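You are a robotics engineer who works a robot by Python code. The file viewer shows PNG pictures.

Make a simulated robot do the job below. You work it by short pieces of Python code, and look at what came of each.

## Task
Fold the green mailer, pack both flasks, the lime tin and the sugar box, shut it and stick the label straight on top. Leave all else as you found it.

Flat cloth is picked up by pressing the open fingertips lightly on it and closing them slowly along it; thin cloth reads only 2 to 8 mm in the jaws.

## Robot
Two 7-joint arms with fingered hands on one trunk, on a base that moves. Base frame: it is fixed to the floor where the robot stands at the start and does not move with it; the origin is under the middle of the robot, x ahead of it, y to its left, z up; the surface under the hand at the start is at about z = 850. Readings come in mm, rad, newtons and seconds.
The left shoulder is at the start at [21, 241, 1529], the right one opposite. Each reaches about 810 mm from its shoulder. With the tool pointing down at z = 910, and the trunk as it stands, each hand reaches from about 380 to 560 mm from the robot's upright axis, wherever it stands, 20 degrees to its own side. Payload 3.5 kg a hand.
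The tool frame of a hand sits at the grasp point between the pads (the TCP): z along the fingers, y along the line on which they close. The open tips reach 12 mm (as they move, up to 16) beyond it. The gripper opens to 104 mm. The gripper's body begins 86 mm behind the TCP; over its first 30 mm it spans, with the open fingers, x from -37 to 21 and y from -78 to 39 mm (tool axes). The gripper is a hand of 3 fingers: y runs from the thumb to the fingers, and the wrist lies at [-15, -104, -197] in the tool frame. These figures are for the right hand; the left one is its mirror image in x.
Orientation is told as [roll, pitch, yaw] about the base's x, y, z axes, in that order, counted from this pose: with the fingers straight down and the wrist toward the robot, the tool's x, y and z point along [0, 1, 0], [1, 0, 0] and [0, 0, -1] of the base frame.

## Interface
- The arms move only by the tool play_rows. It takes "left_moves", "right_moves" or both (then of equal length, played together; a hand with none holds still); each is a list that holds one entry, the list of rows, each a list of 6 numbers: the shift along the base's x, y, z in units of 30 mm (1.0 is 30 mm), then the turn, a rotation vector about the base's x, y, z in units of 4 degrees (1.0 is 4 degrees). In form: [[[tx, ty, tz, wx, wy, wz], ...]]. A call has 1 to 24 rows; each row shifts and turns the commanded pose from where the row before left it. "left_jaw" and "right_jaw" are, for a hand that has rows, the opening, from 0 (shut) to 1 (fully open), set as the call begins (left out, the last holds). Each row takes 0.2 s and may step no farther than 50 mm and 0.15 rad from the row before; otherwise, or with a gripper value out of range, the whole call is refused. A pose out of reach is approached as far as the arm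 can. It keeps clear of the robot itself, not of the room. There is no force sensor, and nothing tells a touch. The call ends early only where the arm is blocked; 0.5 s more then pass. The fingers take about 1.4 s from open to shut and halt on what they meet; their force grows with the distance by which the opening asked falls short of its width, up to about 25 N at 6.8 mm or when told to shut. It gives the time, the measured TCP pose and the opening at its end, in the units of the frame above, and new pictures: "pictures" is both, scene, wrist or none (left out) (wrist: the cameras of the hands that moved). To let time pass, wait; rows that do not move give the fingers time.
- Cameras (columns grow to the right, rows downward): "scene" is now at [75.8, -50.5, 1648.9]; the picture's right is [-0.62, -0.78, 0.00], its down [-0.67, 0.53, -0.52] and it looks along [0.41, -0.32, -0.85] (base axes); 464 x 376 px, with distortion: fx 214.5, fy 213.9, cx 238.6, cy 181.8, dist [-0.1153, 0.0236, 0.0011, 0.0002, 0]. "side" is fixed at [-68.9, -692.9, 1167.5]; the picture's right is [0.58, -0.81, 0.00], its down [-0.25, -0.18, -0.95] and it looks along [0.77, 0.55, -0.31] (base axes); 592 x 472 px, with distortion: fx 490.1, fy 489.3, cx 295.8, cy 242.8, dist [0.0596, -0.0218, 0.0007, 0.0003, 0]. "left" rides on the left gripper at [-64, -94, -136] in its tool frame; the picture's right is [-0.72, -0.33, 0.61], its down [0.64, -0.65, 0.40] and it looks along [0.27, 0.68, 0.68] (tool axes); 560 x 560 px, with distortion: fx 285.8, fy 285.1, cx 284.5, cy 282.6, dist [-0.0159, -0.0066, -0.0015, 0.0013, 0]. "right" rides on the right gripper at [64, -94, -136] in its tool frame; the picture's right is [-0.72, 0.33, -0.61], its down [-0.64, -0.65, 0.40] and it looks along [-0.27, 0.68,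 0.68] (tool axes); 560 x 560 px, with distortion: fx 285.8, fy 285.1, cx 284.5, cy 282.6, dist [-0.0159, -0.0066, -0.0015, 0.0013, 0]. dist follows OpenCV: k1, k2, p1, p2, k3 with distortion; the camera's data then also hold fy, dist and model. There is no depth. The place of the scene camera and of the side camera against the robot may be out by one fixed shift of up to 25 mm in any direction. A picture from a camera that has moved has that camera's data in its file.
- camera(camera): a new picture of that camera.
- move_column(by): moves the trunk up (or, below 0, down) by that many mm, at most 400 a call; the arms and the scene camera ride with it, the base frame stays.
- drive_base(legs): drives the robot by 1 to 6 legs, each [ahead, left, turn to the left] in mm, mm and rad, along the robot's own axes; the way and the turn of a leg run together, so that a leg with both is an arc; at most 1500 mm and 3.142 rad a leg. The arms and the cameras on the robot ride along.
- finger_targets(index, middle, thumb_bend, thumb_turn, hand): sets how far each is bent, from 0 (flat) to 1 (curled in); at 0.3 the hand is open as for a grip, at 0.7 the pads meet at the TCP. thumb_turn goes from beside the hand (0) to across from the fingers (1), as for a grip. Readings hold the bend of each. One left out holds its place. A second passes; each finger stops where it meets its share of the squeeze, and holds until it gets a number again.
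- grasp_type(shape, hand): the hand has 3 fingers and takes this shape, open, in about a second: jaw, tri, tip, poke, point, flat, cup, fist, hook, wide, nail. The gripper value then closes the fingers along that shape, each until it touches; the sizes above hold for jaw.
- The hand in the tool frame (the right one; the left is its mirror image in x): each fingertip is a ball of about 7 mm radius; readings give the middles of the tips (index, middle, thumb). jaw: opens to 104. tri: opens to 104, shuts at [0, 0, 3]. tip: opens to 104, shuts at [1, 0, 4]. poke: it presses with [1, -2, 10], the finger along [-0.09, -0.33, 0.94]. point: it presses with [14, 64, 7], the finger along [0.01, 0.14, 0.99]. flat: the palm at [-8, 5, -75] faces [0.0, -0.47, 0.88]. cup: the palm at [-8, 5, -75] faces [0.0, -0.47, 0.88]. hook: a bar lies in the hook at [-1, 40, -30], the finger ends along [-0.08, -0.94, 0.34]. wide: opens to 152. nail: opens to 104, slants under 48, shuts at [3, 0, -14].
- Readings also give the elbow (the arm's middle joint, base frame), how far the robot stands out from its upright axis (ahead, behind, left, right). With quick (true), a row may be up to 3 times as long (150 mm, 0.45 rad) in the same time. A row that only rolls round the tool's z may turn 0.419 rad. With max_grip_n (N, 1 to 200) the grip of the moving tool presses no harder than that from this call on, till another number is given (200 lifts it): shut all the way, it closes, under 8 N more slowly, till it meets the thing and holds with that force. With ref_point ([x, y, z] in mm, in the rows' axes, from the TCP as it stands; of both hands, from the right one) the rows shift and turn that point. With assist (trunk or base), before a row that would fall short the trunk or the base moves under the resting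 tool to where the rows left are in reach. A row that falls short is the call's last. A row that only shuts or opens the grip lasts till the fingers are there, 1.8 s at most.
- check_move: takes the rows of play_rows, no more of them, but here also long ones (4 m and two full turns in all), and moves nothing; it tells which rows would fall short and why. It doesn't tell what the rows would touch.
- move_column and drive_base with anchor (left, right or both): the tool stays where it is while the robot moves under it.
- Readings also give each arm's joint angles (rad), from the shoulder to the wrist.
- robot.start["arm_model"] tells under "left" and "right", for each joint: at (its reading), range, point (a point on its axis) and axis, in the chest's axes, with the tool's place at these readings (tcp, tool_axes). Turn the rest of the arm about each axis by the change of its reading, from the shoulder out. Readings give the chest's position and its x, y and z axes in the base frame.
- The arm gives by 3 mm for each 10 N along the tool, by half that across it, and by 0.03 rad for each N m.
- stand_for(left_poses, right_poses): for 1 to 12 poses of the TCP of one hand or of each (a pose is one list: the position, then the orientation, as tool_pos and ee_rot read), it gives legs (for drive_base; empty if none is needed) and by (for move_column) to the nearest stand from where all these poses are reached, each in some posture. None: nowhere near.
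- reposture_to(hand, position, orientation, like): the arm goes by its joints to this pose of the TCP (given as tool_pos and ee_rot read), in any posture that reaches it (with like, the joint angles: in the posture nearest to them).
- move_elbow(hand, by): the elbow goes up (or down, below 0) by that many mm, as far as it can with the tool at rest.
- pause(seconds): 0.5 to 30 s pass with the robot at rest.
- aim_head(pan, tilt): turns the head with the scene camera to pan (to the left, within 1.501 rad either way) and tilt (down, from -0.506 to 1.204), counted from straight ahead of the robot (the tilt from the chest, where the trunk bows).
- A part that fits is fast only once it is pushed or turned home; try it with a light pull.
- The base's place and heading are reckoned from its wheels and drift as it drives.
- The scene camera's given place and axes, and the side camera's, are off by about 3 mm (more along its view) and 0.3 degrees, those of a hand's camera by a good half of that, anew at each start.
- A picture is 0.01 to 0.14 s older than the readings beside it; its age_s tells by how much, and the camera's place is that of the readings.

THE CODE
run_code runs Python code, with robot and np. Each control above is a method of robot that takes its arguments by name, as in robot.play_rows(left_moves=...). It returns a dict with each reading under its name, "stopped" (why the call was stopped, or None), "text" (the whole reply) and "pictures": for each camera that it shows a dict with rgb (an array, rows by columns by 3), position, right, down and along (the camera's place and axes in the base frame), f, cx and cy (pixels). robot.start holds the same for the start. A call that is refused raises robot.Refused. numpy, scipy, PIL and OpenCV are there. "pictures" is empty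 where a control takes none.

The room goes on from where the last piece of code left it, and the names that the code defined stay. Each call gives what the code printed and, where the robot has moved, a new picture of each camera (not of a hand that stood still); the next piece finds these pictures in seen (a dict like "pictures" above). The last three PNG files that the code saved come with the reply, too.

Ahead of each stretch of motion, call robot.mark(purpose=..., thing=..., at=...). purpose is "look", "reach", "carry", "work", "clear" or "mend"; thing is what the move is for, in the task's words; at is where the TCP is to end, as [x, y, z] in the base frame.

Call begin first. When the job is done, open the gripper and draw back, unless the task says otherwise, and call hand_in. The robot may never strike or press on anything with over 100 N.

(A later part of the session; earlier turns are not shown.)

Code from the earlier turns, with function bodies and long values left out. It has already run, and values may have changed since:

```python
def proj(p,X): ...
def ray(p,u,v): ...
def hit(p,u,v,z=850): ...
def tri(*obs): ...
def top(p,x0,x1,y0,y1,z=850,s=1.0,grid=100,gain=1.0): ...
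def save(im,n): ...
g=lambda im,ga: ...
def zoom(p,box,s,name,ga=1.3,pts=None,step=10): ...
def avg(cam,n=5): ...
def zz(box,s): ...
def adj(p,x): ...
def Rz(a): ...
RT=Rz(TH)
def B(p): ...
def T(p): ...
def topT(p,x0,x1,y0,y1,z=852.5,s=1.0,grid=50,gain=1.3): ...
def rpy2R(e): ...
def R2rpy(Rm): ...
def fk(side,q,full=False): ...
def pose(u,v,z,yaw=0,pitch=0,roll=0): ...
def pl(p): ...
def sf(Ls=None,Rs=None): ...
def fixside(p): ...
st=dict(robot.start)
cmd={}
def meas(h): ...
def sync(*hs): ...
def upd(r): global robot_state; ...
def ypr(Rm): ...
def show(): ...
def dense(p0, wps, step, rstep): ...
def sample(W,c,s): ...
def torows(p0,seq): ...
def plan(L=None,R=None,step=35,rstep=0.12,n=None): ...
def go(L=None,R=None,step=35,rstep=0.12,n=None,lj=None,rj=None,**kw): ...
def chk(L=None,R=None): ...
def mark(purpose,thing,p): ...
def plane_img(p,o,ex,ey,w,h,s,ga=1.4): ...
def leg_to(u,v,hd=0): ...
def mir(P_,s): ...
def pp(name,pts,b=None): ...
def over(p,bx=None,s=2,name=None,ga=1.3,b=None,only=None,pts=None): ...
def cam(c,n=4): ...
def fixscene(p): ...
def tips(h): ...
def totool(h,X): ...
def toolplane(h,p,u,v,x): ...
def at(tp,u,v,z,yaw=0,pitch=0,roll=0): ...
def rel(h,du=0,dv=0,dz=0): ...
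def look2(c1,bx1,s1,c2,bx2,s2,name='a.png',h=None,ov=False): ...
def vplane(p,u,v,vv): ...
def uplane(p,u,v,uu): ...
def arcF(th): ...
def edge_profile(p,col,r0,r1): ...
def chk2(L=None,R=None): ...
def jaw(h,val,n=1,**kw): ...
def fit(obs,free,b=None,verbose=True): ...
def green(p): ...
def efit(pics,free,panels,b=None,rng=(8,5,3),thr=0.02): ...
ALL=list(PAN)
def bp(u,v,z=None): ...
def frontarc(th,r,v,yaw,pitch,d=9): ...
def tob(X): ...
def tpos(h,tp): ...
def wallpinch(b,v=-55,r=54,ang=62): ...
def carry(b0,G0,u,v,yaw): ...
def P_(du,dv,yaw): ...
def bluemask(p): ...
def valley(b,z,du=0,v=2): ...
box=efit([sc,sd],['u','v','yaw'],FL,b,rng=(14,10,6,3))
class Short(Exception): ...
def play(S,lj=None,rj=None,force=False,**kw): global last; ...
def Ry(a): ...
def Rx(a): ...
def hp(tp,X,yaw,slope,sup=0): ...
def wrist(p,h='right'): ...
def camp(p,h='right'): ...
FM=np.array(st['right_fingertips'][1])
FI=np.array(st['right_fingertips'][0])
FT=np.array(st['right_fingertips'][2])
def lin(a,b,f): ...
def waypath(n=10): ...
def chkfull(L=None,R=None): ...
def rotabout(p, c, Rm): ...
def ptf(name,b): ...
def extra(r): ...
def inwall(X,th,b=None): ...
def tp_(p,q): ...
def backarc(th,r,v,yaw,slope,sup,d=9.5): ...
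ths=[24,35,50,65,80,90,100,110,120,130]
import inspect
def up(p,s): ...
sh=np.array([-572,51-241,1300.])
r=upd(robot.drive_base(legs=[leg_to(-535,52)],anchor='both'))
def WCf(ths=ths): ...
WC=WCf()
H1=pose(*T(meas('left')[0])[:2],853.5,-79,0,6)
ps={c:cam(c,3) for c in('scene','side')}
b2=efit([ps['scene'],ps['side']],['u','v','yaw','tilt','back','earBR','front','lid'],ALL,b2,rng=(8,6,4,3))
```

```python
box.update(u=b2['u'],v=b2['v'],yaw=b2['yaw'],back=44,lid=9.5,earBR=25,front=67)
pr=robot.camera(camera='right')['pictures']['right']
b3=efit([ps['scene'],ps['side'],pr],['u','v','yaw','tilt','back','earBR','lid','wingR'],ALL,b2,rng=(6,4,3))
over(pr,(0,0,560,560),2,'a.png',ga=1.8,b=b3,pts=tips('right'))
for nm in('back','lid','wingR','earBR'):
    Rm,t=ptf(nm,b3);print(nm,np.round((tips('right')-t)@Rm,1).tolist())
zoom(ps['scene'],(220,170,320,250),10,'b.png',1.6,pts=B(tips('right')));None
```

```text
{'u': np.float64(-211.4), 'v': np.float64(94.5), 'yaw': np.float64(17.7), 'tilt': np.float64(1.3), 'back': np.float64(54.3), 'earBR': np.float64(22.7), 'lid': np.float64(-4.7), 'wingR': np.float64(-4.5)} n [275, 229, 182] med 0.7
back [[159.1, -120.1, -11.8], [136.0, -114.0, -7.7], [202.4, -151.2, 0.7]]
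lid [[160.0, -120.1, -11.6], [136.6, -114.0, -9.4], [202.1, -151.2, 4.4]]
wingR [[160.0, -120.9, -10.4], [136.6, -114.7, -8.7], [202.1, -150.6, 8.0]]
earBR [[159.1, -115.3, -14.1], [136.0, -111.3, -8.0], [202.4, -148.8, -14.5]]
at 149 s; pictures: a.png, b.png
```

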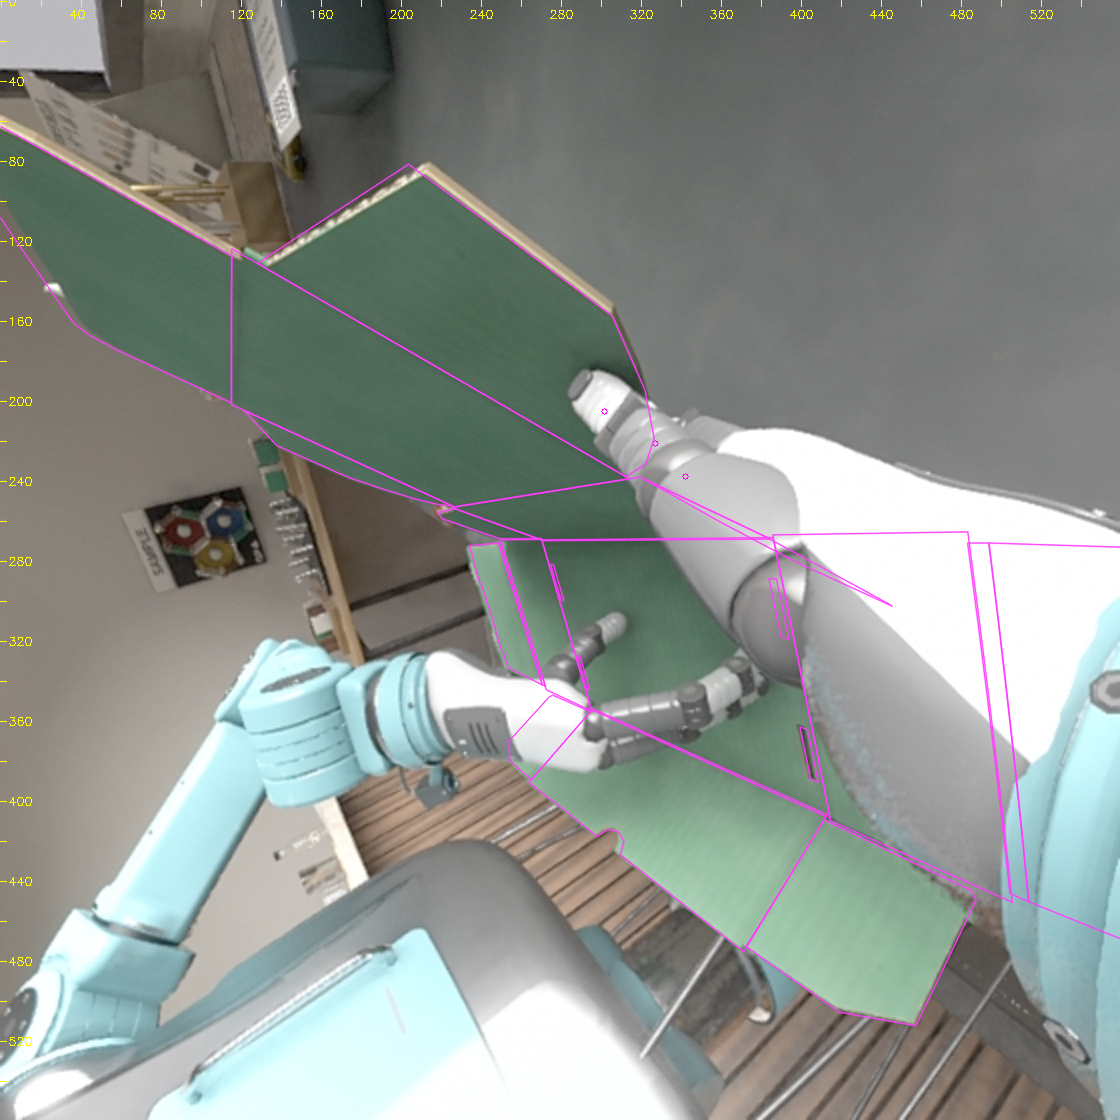

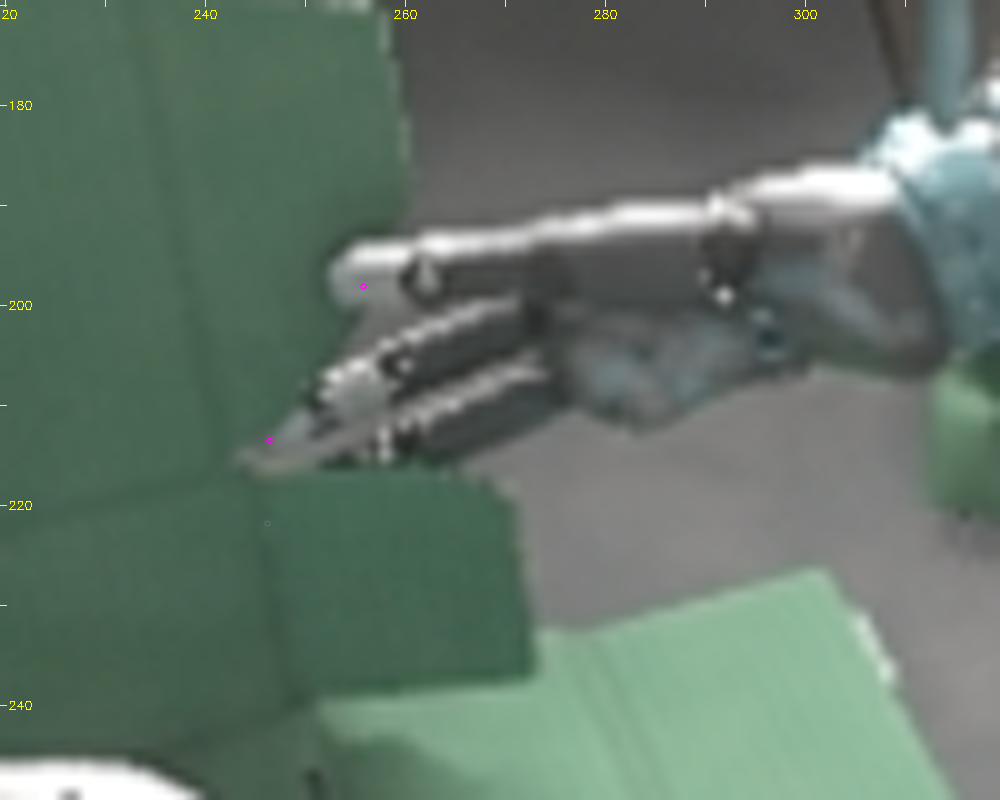

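```python
box.update(u=b3['u'],v=b3['v'],yaw=b3['yaw'],back=54,lid=-4.7,earBR=23)
r=upd(robot.finger_targets(thumb_turn=0.5,hand='right'));show()
def WD(ts): return [backarc(t,60,np.interp(t,[54,90],[-112,-103]),box['yaw']-9+np.interp(t,[54,85,110,130],[93,101,99,95]),np.interp(t,[20,60,130],[30,26,30]),180-t+np.interp(t,[54,70,90,110,130],[20,24,22,24,33])) for t in ts]
W=WD([65,78,90,100,110,120,130])
print(chkfull(R=W))
for p in W: print(np.round(wrist(p)),np.round(tob(tp_(p,FI))),np.round(tob(tp_(p,FM))))
print(np.round([tob(t) for t in tips('left')]))
```

```text
left T [-194.3   68.3  863.2] ypr [-79.   -1.1   6.4] err [ 0.3 -3.5  9.7] 1.1 w 91.4 jaw [0.32, 0.3, 0.38, 0.97] 
    tips [[-188.8, 10.0, 860.9], [-171.9, 12.5, 861.9], [-204.7, 125.7, 861.3]] elbow [-344.  423. 1070.] q [0.602, 0.532, -1.196, 1.909, 0.737, -0.941, -0.251]
right T [-99.8 -16.3 995.9] ypr [ 64.9  53.3 120.1] err [ 2.3 -1.9 -4.1] 0.8 w 37.3 fingers [0.02, 0.0, 0.32, 0.02] 
    tips [[-51.5, 21.8, 918.9], [-68.6, 21.7, 898.5], [-28.1, -2.6, 958.4]] elbow [-279. -273. 1098.] q [0.81, 0.346, -0.75, 0.819, 2.032, -1.613, 0.756]
t 151.8 chest [-512.6   52.7 1299.3] out [569.0, 240.0, 438.0, 397.0]
every row is in reach
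[  -4. -217. 1013.] [ 127. -112.  921.] [ 111. -109.  902.]
[-1.000e+00 -2.110e+02  1.024e+03] [ 111. -106.  930.] [  98. -106.  908.]
[  -7. -207. 1032.] [  94. -101.  935.] [  86. -103.  912.]
[ -20. -209. 1036.] [  80. -101.  937.] [  76. -103.  912.]
[ -33. -211. 1039.] [  66. -100.  936.] [  65. -103.  911.]
[ -51. -215. 1040.] [  54. -100.  933.] [  55. -103.  908.]
[ -68. -218. 1039.] [  42. -100.  928.] [  45. -103.  904.]
[[ -4. -87. 861.]
 [ 13. -90. 862.]
 [ 16.  28. 861.]]
at 152 s; pictures: scene, right, side
```

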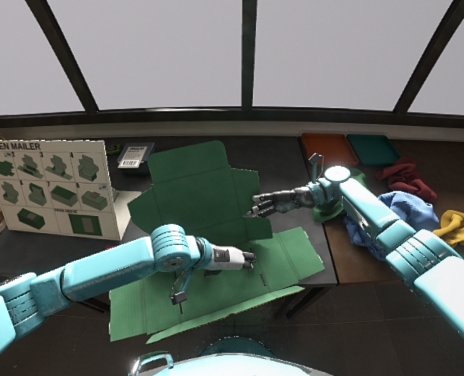

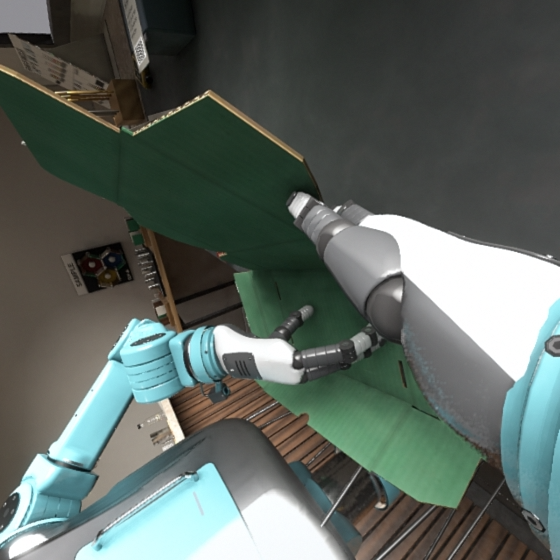

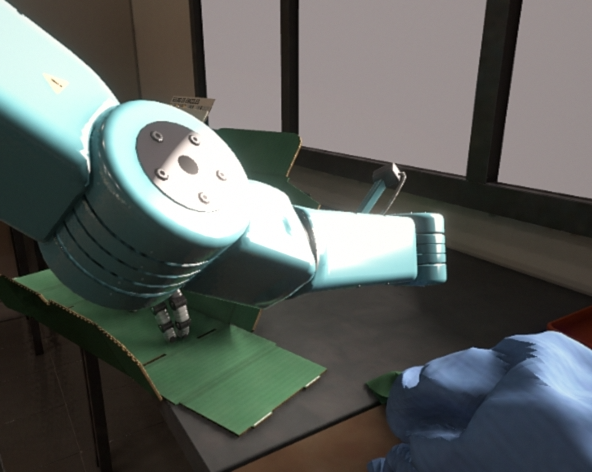

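```python
p,Rm=meas('right');print(np.round((B(tips('right'))-p)@Rm,1),FI,FM,FT)
print(r['text'])
```

```text
[[ 12.1  94.6 -24.8]
 [-11.3 106.6 -20.5]
 [ 40.   55.7 -45.1]] [ 11.8  97.5 -25.1] [-11.2 105.6 -20. ] [ 39.8  56.3 -47.1]
t: 151.8
left_tool_pos: [315.9, -197.1, 863.2]
left_ee_rot: [0.111, -0.019, -1.763]
left_width: 91.4
left_shape: jaw
left_bend: [0.32, 0.3, 0.38, 0.97]
left_fingertips: [[-6.0, 58.2, 2.8], [11.0, 59.0, 3.7], [0.7, -58.4, 0.9]]
left_joint angles: [0.602, 0.532, -1.196, 1.909, 0.737, -0.941, -0.251]
left_elbow: [310.1, 188.1, 1070.4]
right_tool_pos: [371.9, -310.9, 995.9]
right_ee_rot: [2.097, 0.93, 0.748]
right_width: 37.3
right_shape: fingers
right_bend: [0.02, 0.0, 0.32, 0.02]
right_fingertips: [[12.1, 94.6, -24.8], [-11.3, 106.6, -20.5], [40.0, 55.7, -45.1]]
right_joint angles: [0.81, 0.346, -0.75, 0.819, 2.032, -1.613, 0.756]
right_elbow: [109.6, -481.3, 1097.7]
trunk travel left (down, up): [-394.0, 360.0]
robot x, y, heading: [-6.7, -81.6, -0.383]
stands out: [569.0, 240.0, 438.0, 397.0]
chest position: [15.0, -92.3, 1299.3]
chest axes: [[0.9267, -0.3703, -0.0644], [0.3711, 0.9286, 0.0003], [0.0597, -0.0242, 0.9979]]
head pan, tilt: [0.002, 0.85]
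at 152 s; pictures: none, as the robot has not moved
```

```python
def warc(t,r,v,yr,slope,off):
    p=backarc(t,r,v,box['yaw']+yr,slope,180-t+off)
    bb=dict(box);bb['back']=t;Rm,tt=ptf('back',bb)
    n=[((tp_(p,q)-tt)@Rm) for q in(FI,FM,FT)]
    d=max(n[0][2],n[1][2])+10
    p=(p[0]-RT@Rm[:,2]*d,p[1])
    return p,np.round([((tp_(p,q)-tt)@Rm) for q in(FI,FM,FT)])
def WD(ts): 
    o=[warc(t,np.interp(t,[54,85],[58,52]),np.interp(t,[54,90],[-112,-104]),np.interp(t,[54,90,130],[84,80,82]),np.interp(t,[60,130],[26,28]),np.interp(t,[54,70,90,110,130],[20,12,4,8,18])) for t in ts]
    for t,x in zip(ts,o): print(t,x[1].tolist(),np.round(wrist(x[0])))
    return [x[0] for x in o]
W=WD([65,78,90,100,110,120,130]);print(chkfull(R=W))
go(R=W[:4],step=12,rstep=0.09)
show()
def fitall(b,free=('u','v','yaw','tilt','back','earBR','front','lid'),extra_=(),rng=(8,6,4,3),pan=None):
    global ps
    ps={c:cam(c,3) for c in('scene','side')}
    for c in extra_: ps[c]=robot.camera(camera=c)['pictures'][c]
    b=dict(b);b.setdefault('tilt',0)
    b=efit(list(ps.values()),list(free),pan or ALL,b,rng=rng)
    over(ps['scene'],(90,90,360,350),4,'a.png',b=b,pts=np.vstack([tips('left'),tips('right')]))
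    return b
b2=fitall({**box,'back':97,'lid':0},extra_=['right'])
```

```text
65 [[157.0, -112.0, -14.0], [133.0, -110.0, -10.0], [200.0, -143.0, -2.0]] [ -22. -222. 1009.]
78 [[155.0, -107.0, -12.0], [130.0, -107.0, -10.0], [200.0, -135.0, -1.0]] [ -38. -222. 1017.]
90 [[154.0, -102.0, -11.0], [129.0, -104.0, -10.0], [200.0, -129.0, -0.0]] [ -53. -221. 1023.]
100 [[153.0, -102.0, -12.0], [129.0, -104.0, -10.0], [201.0, -128.0, -6.0]] [ -59. -222. 1027.]
110 [[153.0, -101.0, -13.0], [129.0, -104.0, -10.0], [201.0, -128.0, -12.0]] [ -66. -223. 1029.]
120 [[153.0, -101.0, -16.0], [129.0, -104.0, -10.0], [200.0, -128.0, -20.0]] [ -72. -224. 1028.]
130 [[152.0, -101.0, -18.0], [129.0, -104.0, -10.0], [198.0, -128.0, -28.0]] [ -78. -225. 1027.]
every row is in reach
left T [-194.5   68.5  863.2] ypr [-78.9  -1.1   6.4] err [ 0.1 -3.3  9.7] 1.2 w 92.3 jaw [0.32, 0.3, 0.38, 0.97] 
    tips [[-188.9, 10.3, 860.9], [-172.0, 12.8, 861.9], [-205.0, 126.0, 861.3]] elbow [-344.  423. 1070.] q [0.6, 0.532, -1.196, 1.911, 0.735, -0.941, -0.25]
right T [-173.   -54.4  943.1] ypr [57.  18.7 69.3] err [ 5.1 -1.1  1.3] 1.2 w 37.0 fingers [0.03, 0.0, 0.32, 0.07] 
    tips [[-105.2, 15.6, 930.6], [-103.7, 14.9, 904.4], [-113.9, -11.1, 975.3]] elbow [-317. -315. 1083.] q [0.667, 0.503, -0.752, 1.206, 1.845, -1.531, -0.059]
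t 156.7 chest [-512.6   52.9 1299.3] out [523.0, 240.0, 438.0, 445.0]
{'u': np.float64(-213.9), 'v': np.float64(96.5), 'yaw': np.float64(18.5), 'tilt': np.float64(0.8), 'back': np.float64(100.1), 'earBR': np.float64(-334.6), 'front': np.float64(68.9), 'lid': np.float64(-10.2)} n [283, 117, 216] med 1.07
at 157 s; pictures: scene, right, side, a.png
```

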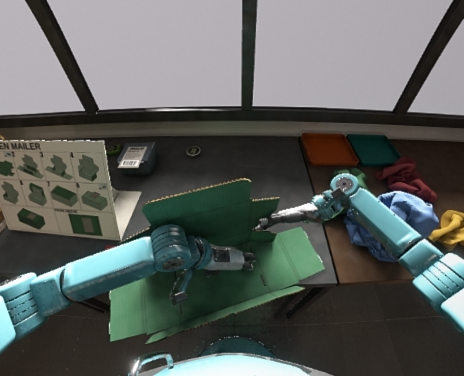

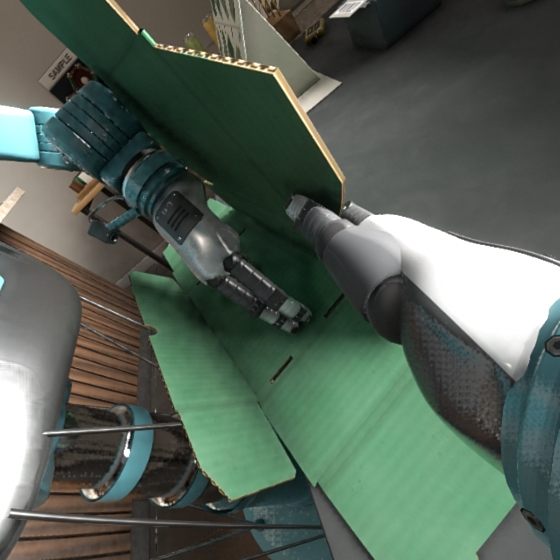

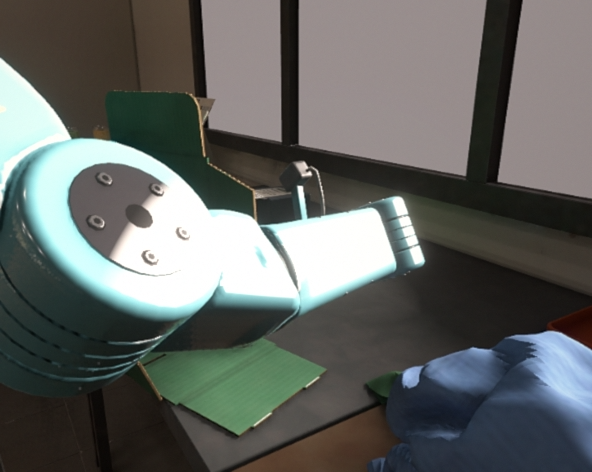

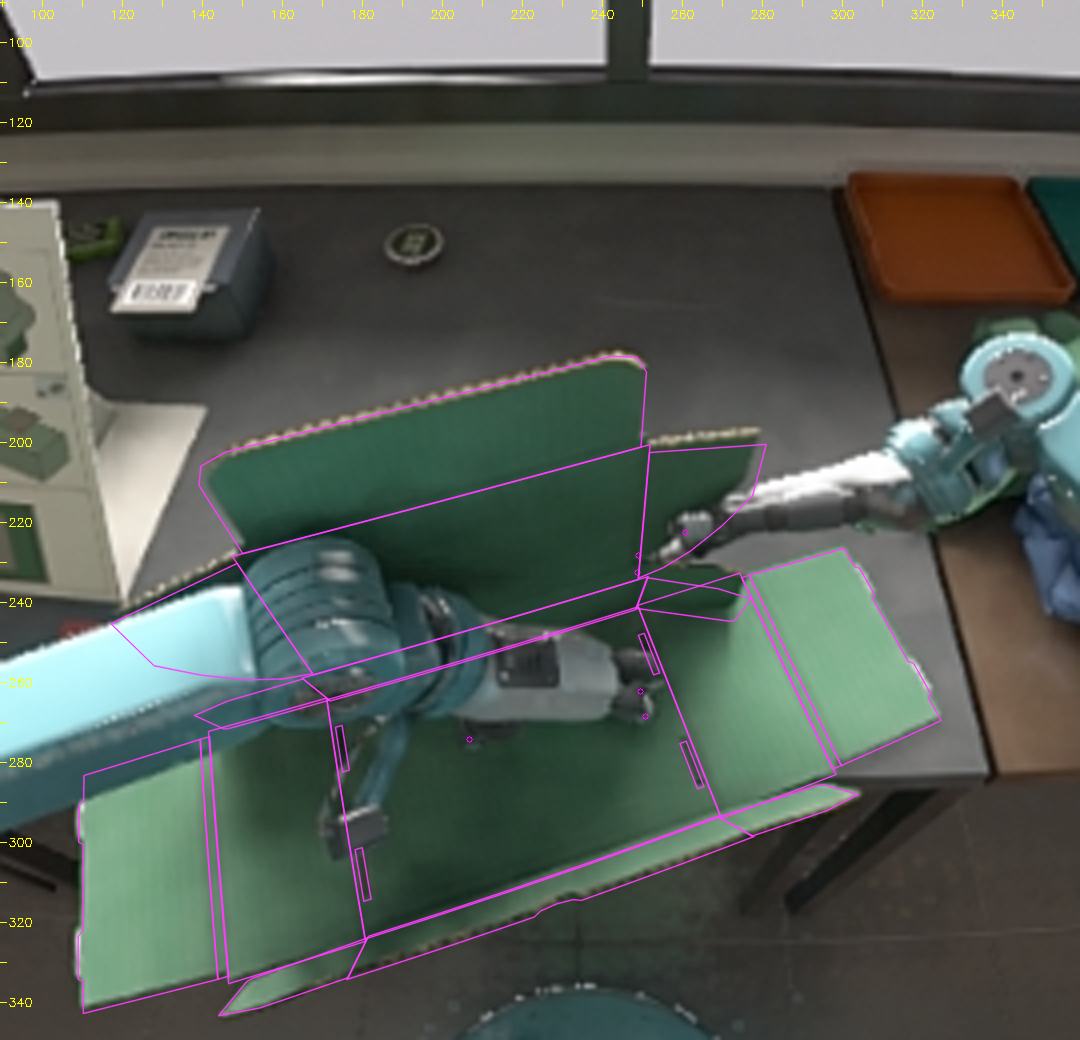

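```python
box.update(u=b2['u'],v=b2['v'],yaw=b2['yaw'])
W=WD([110,120,132])
go(R=W,step=9,rstep=0.09)
show()
b2=fitall({**box,'back':122,'lid':-35,'earBR':15},free=('u','v','yaw','tilt','back','front','lid'),extra_=['right','left'])
```

```text
110 [[153.0, -101.0, -13.0], [129.0, -104.0, -10.0], [201.0, -128.0, -12.0]] [ -64. -219. 1029.]
120 [[153.0, -101.0, -16.0], [129.0, -104.0, -10.0], [200.0, -128.0, -20.0]] [ -71. -220. 1028.]
132 [[152.0, -101.0, -18.0], [129.0, -104.0, -10.0], [198.0, -129.0, -29.0]] [ -78. -222. 1026.]
left T [-196.    67.3  863.7] ypr [-79.6  -1.9   6.2] err [-1.3 -4.5 10.2] 2.1 w 90.6 jaw [0.32, 0.3, 0.38, 0.97] 
    tips [[-191.1, 8.9, 862.2], [-176.5, 11.1, 863.0], [-205.7, 124.8, 860.9]] elbow [-347.  425. 1069.] q [0.6, 0.539, -1.196, 1.918, 0.75, -0.927, -0.264]
right T [-185.1  -71.5  918.1] ypr [63.5  6.8 54. ] err [12.9  1.7  8.2] 3.3 w 38.9 fingers [0.0, 0.0, 0.32, 0.03] 
    tips [[-122.9, 12.6, 934.6], [-117.1, 13.8, 907.8], [-147.1, -21.4, 969.5]] elbow [-333. -328. 1082.] q [0.616, 0.55, -0.742, 1.311, 1.765, -1.491, -0.382]
t 160.5 chest [-511.7   53.8 1300.3] out [508.0, 240.0, 441.0, 458.0]
{'u': np.float64(-218.3), 'v': np.float64(97.8), 'yaw': np.float64(17.0), 'tilt': np.float64(1.9), 'back': np.float64(113.3), 'front': np.float64(69.5), 'lid': np.float64(-28.7)} n [286, 98, 155, 66] med 0.98
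at 161 s; pictures: scene, right, side, a.png
```

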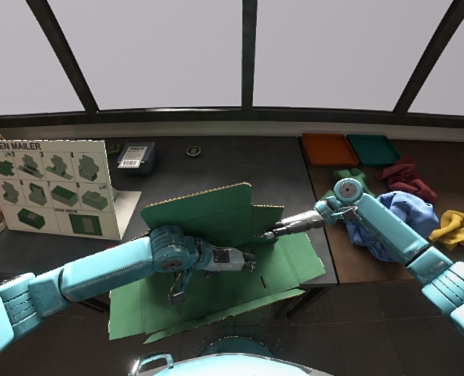

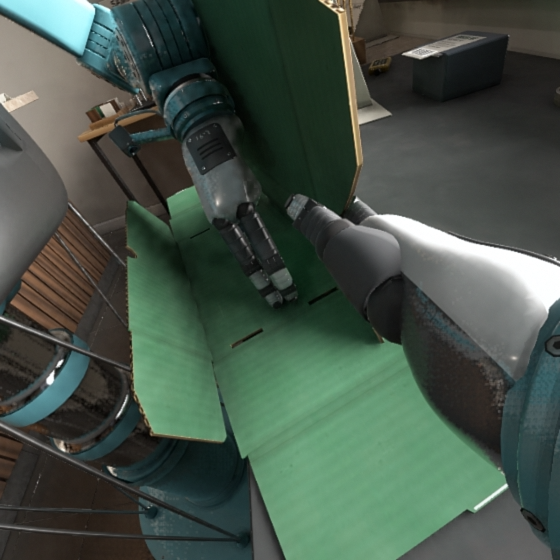

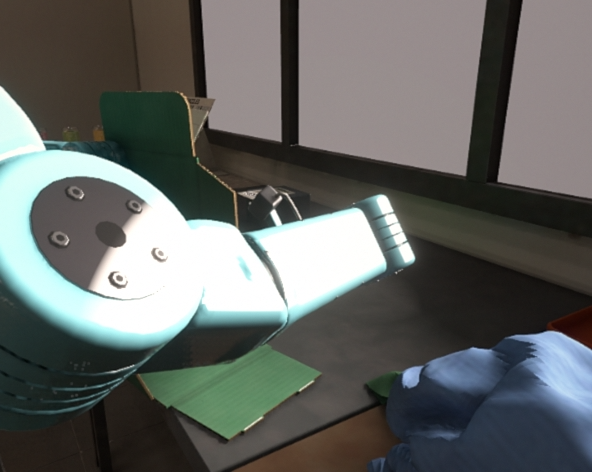

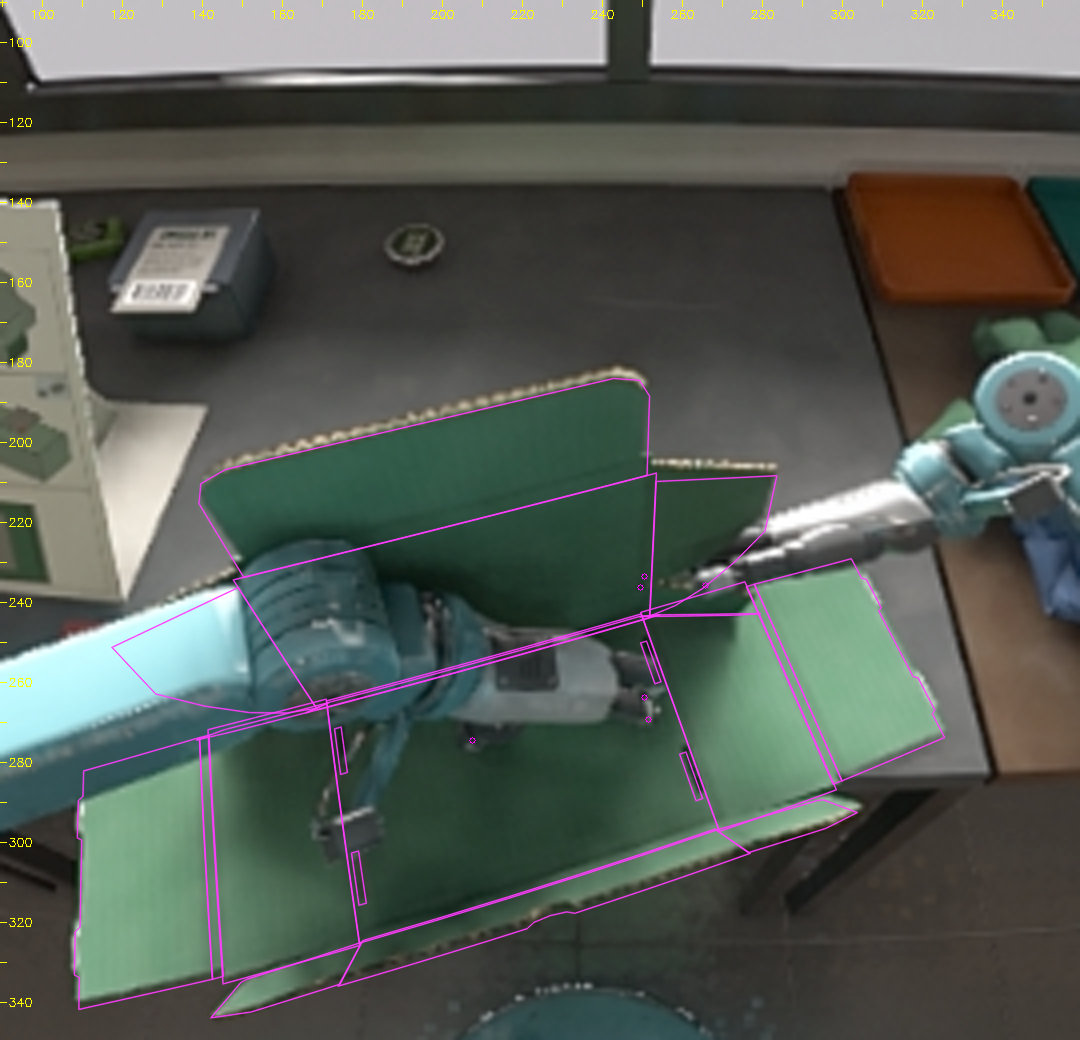

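```python
upd(robot.pause(seconds=10));show()
b3=fitall(b2,free=('u','v','yaw','tilt','back','front','lid'),extra_=['right','left'])
over(ps['right'],(0,0,560,560),2,'b.png',ga=1.8,b=b3,pts=tips('right'));None
```

```text
left T [-196.2   66.8  864.1] ypr [-79.7  -1.6   6.2] err [-1.5 -5.  10.6] 1.8 w 90.3 jaw [0.32, 0.3, 0.38, 0.97] 
    tips [[-191.5, 8.6, 862.7], [-174.4, 10.0, 863.6], [-205.3, 122.6, 861.9]] elbow [-341.  427. 1070.] q [0.602, 0.536, -1.197, 1.916, 0.747, -0.934, -0.26]
right T [-187.2  -71.1  917.9] ypr [63.8  6.7 54.1] err [10.8  2.2  8. ] 3.1 w 39.2 fingers [0.0, 0.0, 0.32, 0.03] 
    tips [[-125.5, 13.4, 934.4], [-119.6, 14.6, 907.7], [-149.4, -20.9, 969.3]] elbow [-333. -328. 1082.] q [0.616, 0.55, -0.742, 1.309, 1.766, -1.494, -0.382]
t 172.8 chest [-511.7   53.6 1300.3] out [508.0, 240.0, 440.0, 458.0]
{'u': np.float64(-219.0), 'v': np.float64(99.8), 'yaw': np.float64(16.9), 'tilt': np.float64(1.3), 'back': np.float64(113.5), 'front': np.float64(66.9), 'lid': np.float64(-28.3)} n [262, 106, 161, 89] med 0.98
at 173 s; pictures: scene, side, a.png, b.png
```

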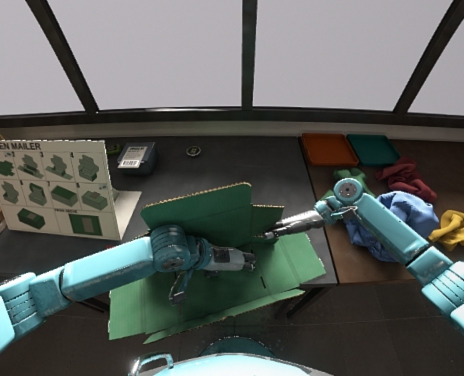

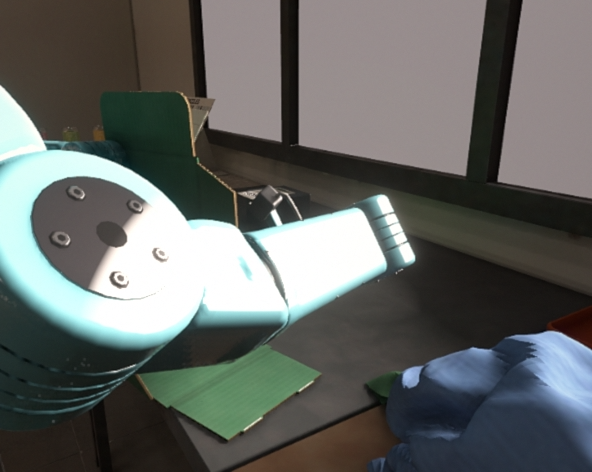

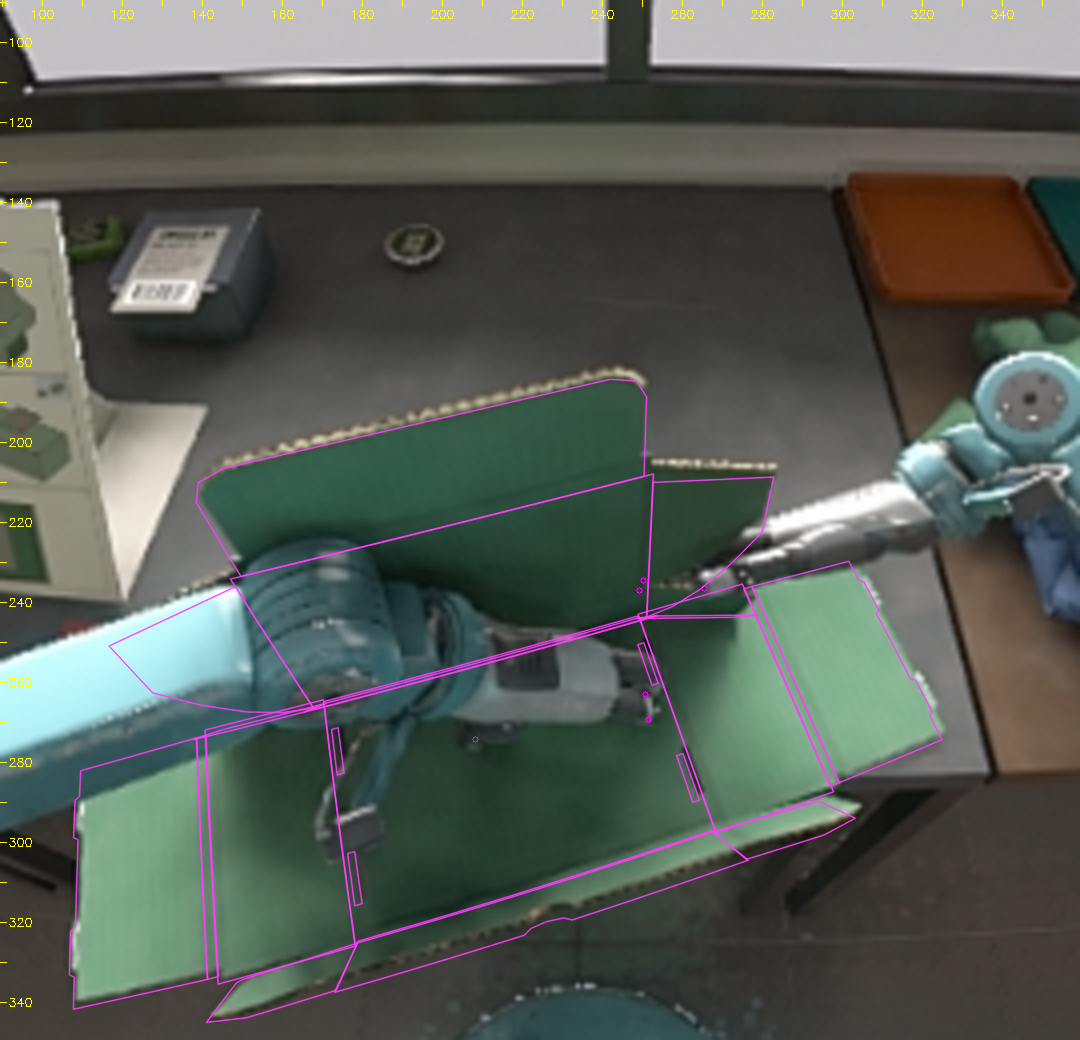

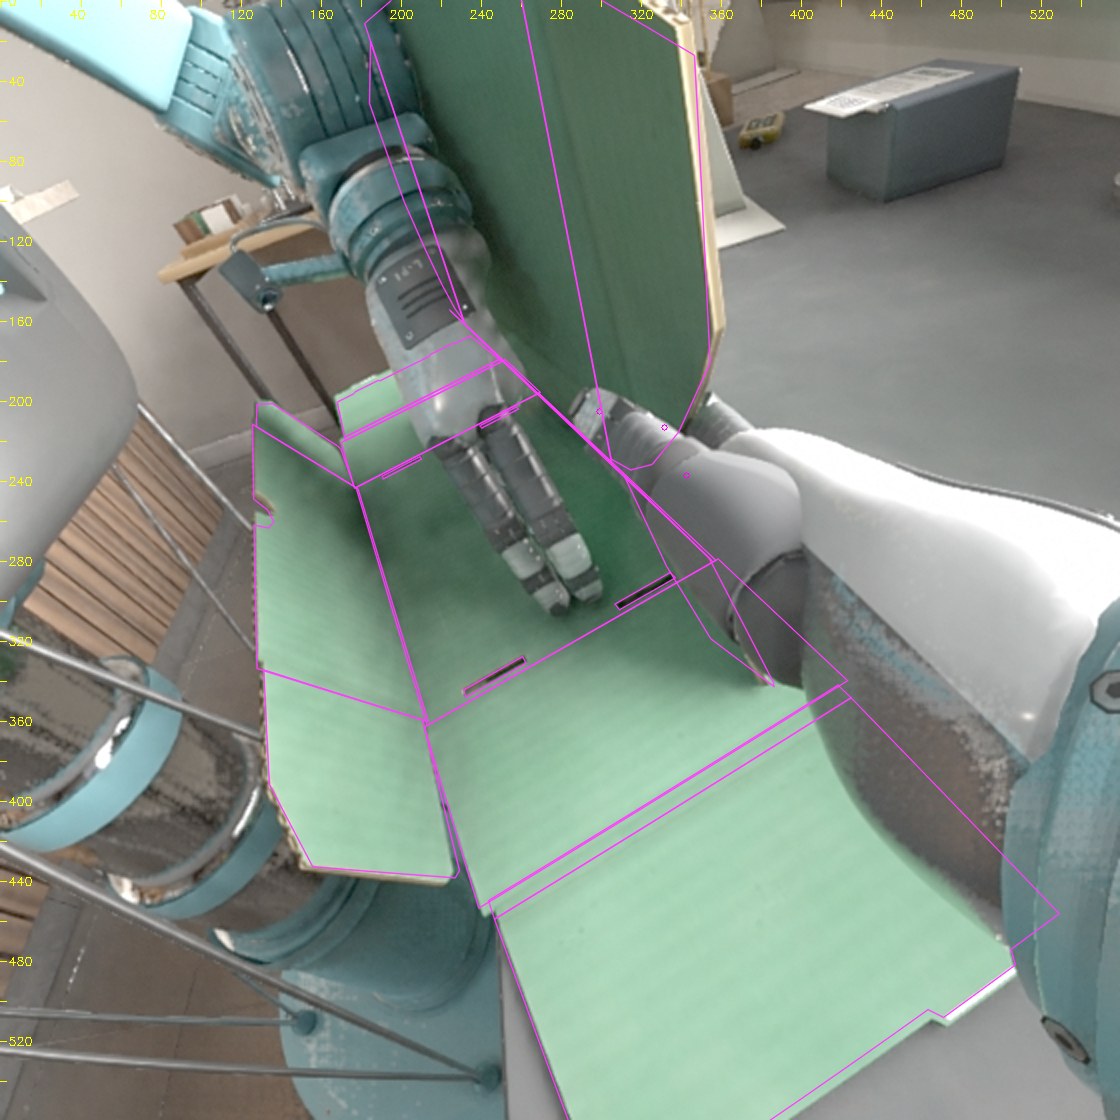

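```python
tl=tips('left');c=(tl[0]+tl[2])/2
ax=Rz(np.radians(11))
Rl=ax@Ry(-20)@ax.T
H2=rotabout(cmd['left'],c-[0,0,9],Rl)
print(np.round(T(H2[0])),[np.round(tp_(H2,q),1) for q in([-6,59,3],[11,59,4],[0,-60,2])],np.round(camp(H2,'left')),np.round(wrist(H2,'left')))
print([np.round(tp_(cmd['left'],q),1) for q in([-6,59,3],[11,59,4],[0,-60,2])])
print(chkfull(L=[H2]))
go(L=H2,rstep=0.06)
show()
b3=fitall({**b2,'back':125,'lid':-15},free=('u','v','yaw','tilt','back','front','lid'),extra_=['right'],rng=(12,8,5,3))
over(ps['right'],(0,0,560,560),2,'b.png',ga=1.8,b=b3,pts=tips('right'));None
```

```text
[-195.   72.  855.] [array([-187.8,   13. ,  849.8]), array([-172.3,   16. ,  856.4]), array([-205.6,  130.8,  853.3])] [-328.  142.  949.] [-286.  160. 1039.]
[array([-189. ,   12.8,  849.9]), array([-172.3,   16.1,  850.7]), array([-205.9,  130.7,  851.5])]
every row is in reach
left T [-199.2   66.5  865.1] ypr [-79.6  -1.6  25.6] err [-4.2 -5.2 10. ] 1.8 w 90.9 jaw [0.3, 0.3, 0.38, 0.98] 
    tips [[-191.1, 6.8, 862.4], [-177.1, 10.6, 867.0], [-208.3, 122.4, 863.3]] elbow [-383.  424. 1047.] q [0.438, 0.536, -1.225, 2.053, 0.185, -0.932, -0.161]
right T [-189.8  -71.7  916.7] ypr [64.4  6.6 54.1] err [8.3 1.6 6.8] 2.8 w 37.6 fingers [0.0, 0.0, 0.32, 0.03] 
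    tips [[-132.4, 11.3, 932.8], [-124.3, 14.5, 906.5], [-152.5, -21.2, 968.2]] elbow [-331. -328. 1084.] q [0.614, 0.552, -0.742, 1.311, 1.766, -1.497, -0.389]
t 176.8 chest [-512.8   53.8 1299. ] out [507.0, 240.0, 439.0, 458.0]
{'u': np.float64(-222.9), 'v': np.float64(99.2), 'yaw': np.float64(15.8), 'tilt': np.float64(4.2), 'back': np.float64(108.0), 'front': np.float64(73.3), 'lid': np.float64(1.2)} n [437, 67, 213] med 1.14
at 177 s; pictures: scene, left, side, a.png, b.png
```

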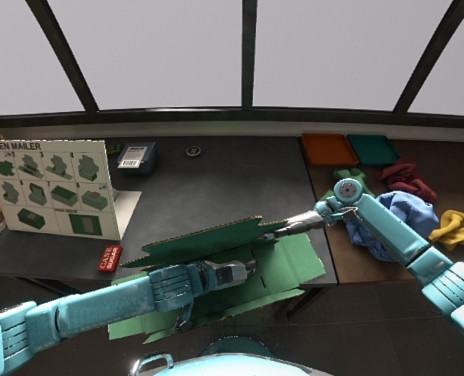

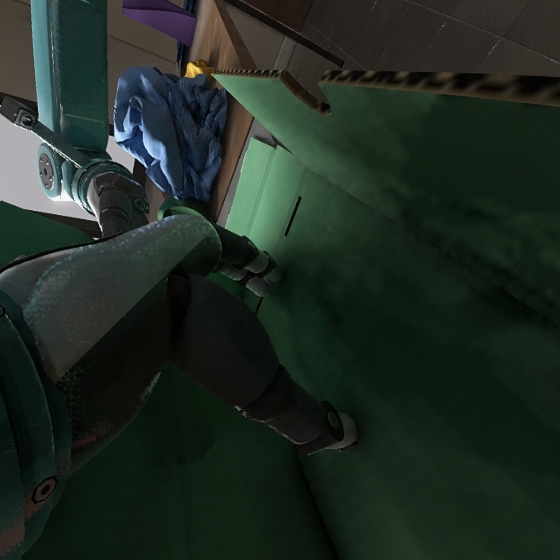

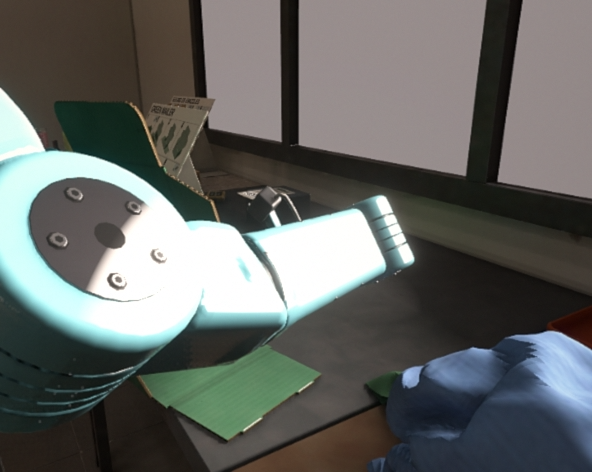

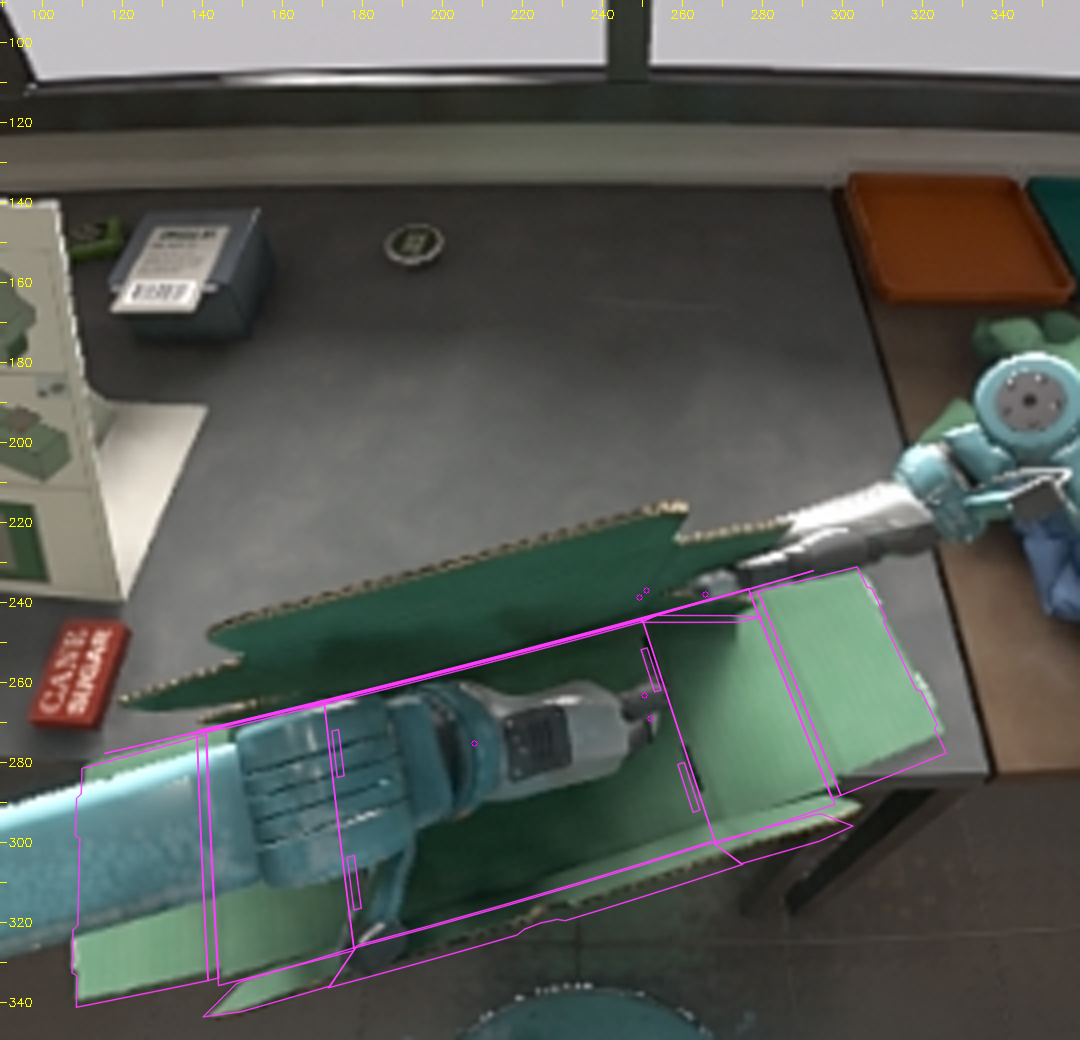

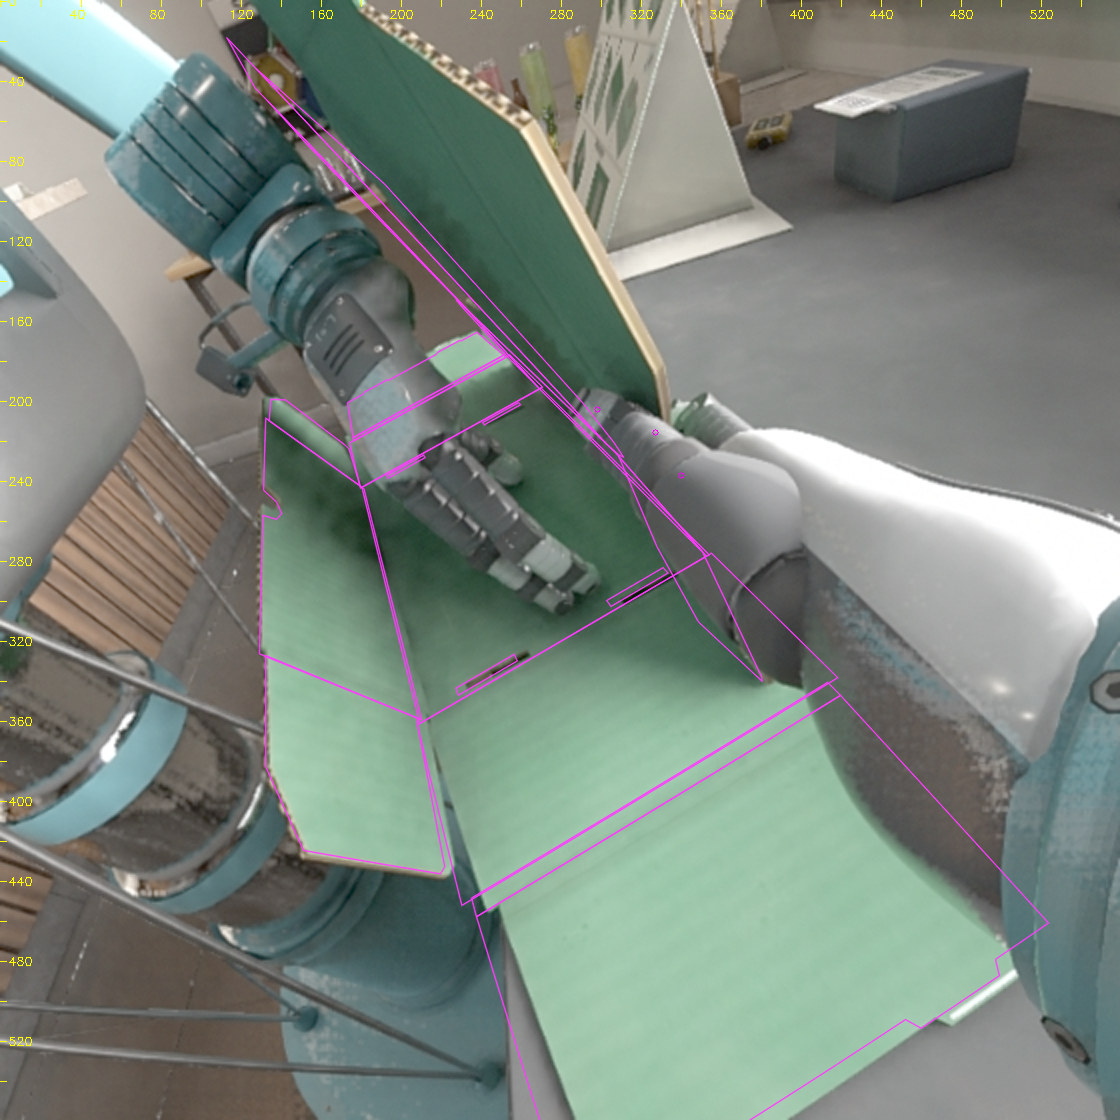

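```python
src=inspect.getsource(play).replace('>16 or','>TOL[0] or').replace('>0.09]','>TOL[1]]')
exec(src);TOL=[24,0.13]
box.update(u=-219.5,v=99,yaw=16.7)
def wallang(X,d=9.5):
    q=tob(X);a=np.degrees(np.arctan2(q[2]-851.5,q[0]-76.7));r=np.hypot(q[2]-851.5,q[0]-76.7);return round(a+np.degrees(np.arcsin(d/r)),1),round(r,1),round(q[1],1)
print(wallang(tips('right')[1]))
n1=RT@Rz(np.radians(box['yaw']))@np.array([-np.sin(np.radians(118)),0,np.cos(np.radians(118))])
P1=(cmd['right'][0]+n1*22,cmd['right'][1])
go(L=rel('left',0,0,-3),R=P1,n=4)
show();print(wallang(tips('right')[1]))
```

```text
(np.float64(109.9), np.float64(55.9), np.float64(-108.3))
left T [-197.7   64.6  868.4] ypr [-80.   -3.   25.9] err [-2.6 -7.2 16.3] 3.2 w 90.9 jaw [0.32, 0.3, 0.38, 0.98] 
    tips [[-192.0, 7.8, 865.7], [-176.0, 8.5, 871.8], [-207.5, 120.8, 864.6]] elbow [-385.  426. 1050.] q [0.436, 0.539, -1.223, 2.053, 0.187, -0.904, -0.162]
right T [-202.   -76.7  909.5] ypr [63.1  5.1 53.5] err [14.7  2.1  9.9] 4.8 w 38.2 fingers [0.0, 0.0, 0.32, 0.03] 
    tips [[-139.9, 7.1, 932.1], [-128.3, 10.2, 906.3], [-164.8, -28.0, 962.7]] elbow [-349. -339. 1074.] q [0.55, 0.588, -0.721, 1.374, 1.775, -1.456, -0.41]
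t 180.3 chest [-513.1   53.8 1299.8] out [488.0, 240.0, 440.0, 468.0]
(np.float64(114.8), np.float64(56.7), np.float64(-111.3))
at 180 s; pictures: scene, right, side
```

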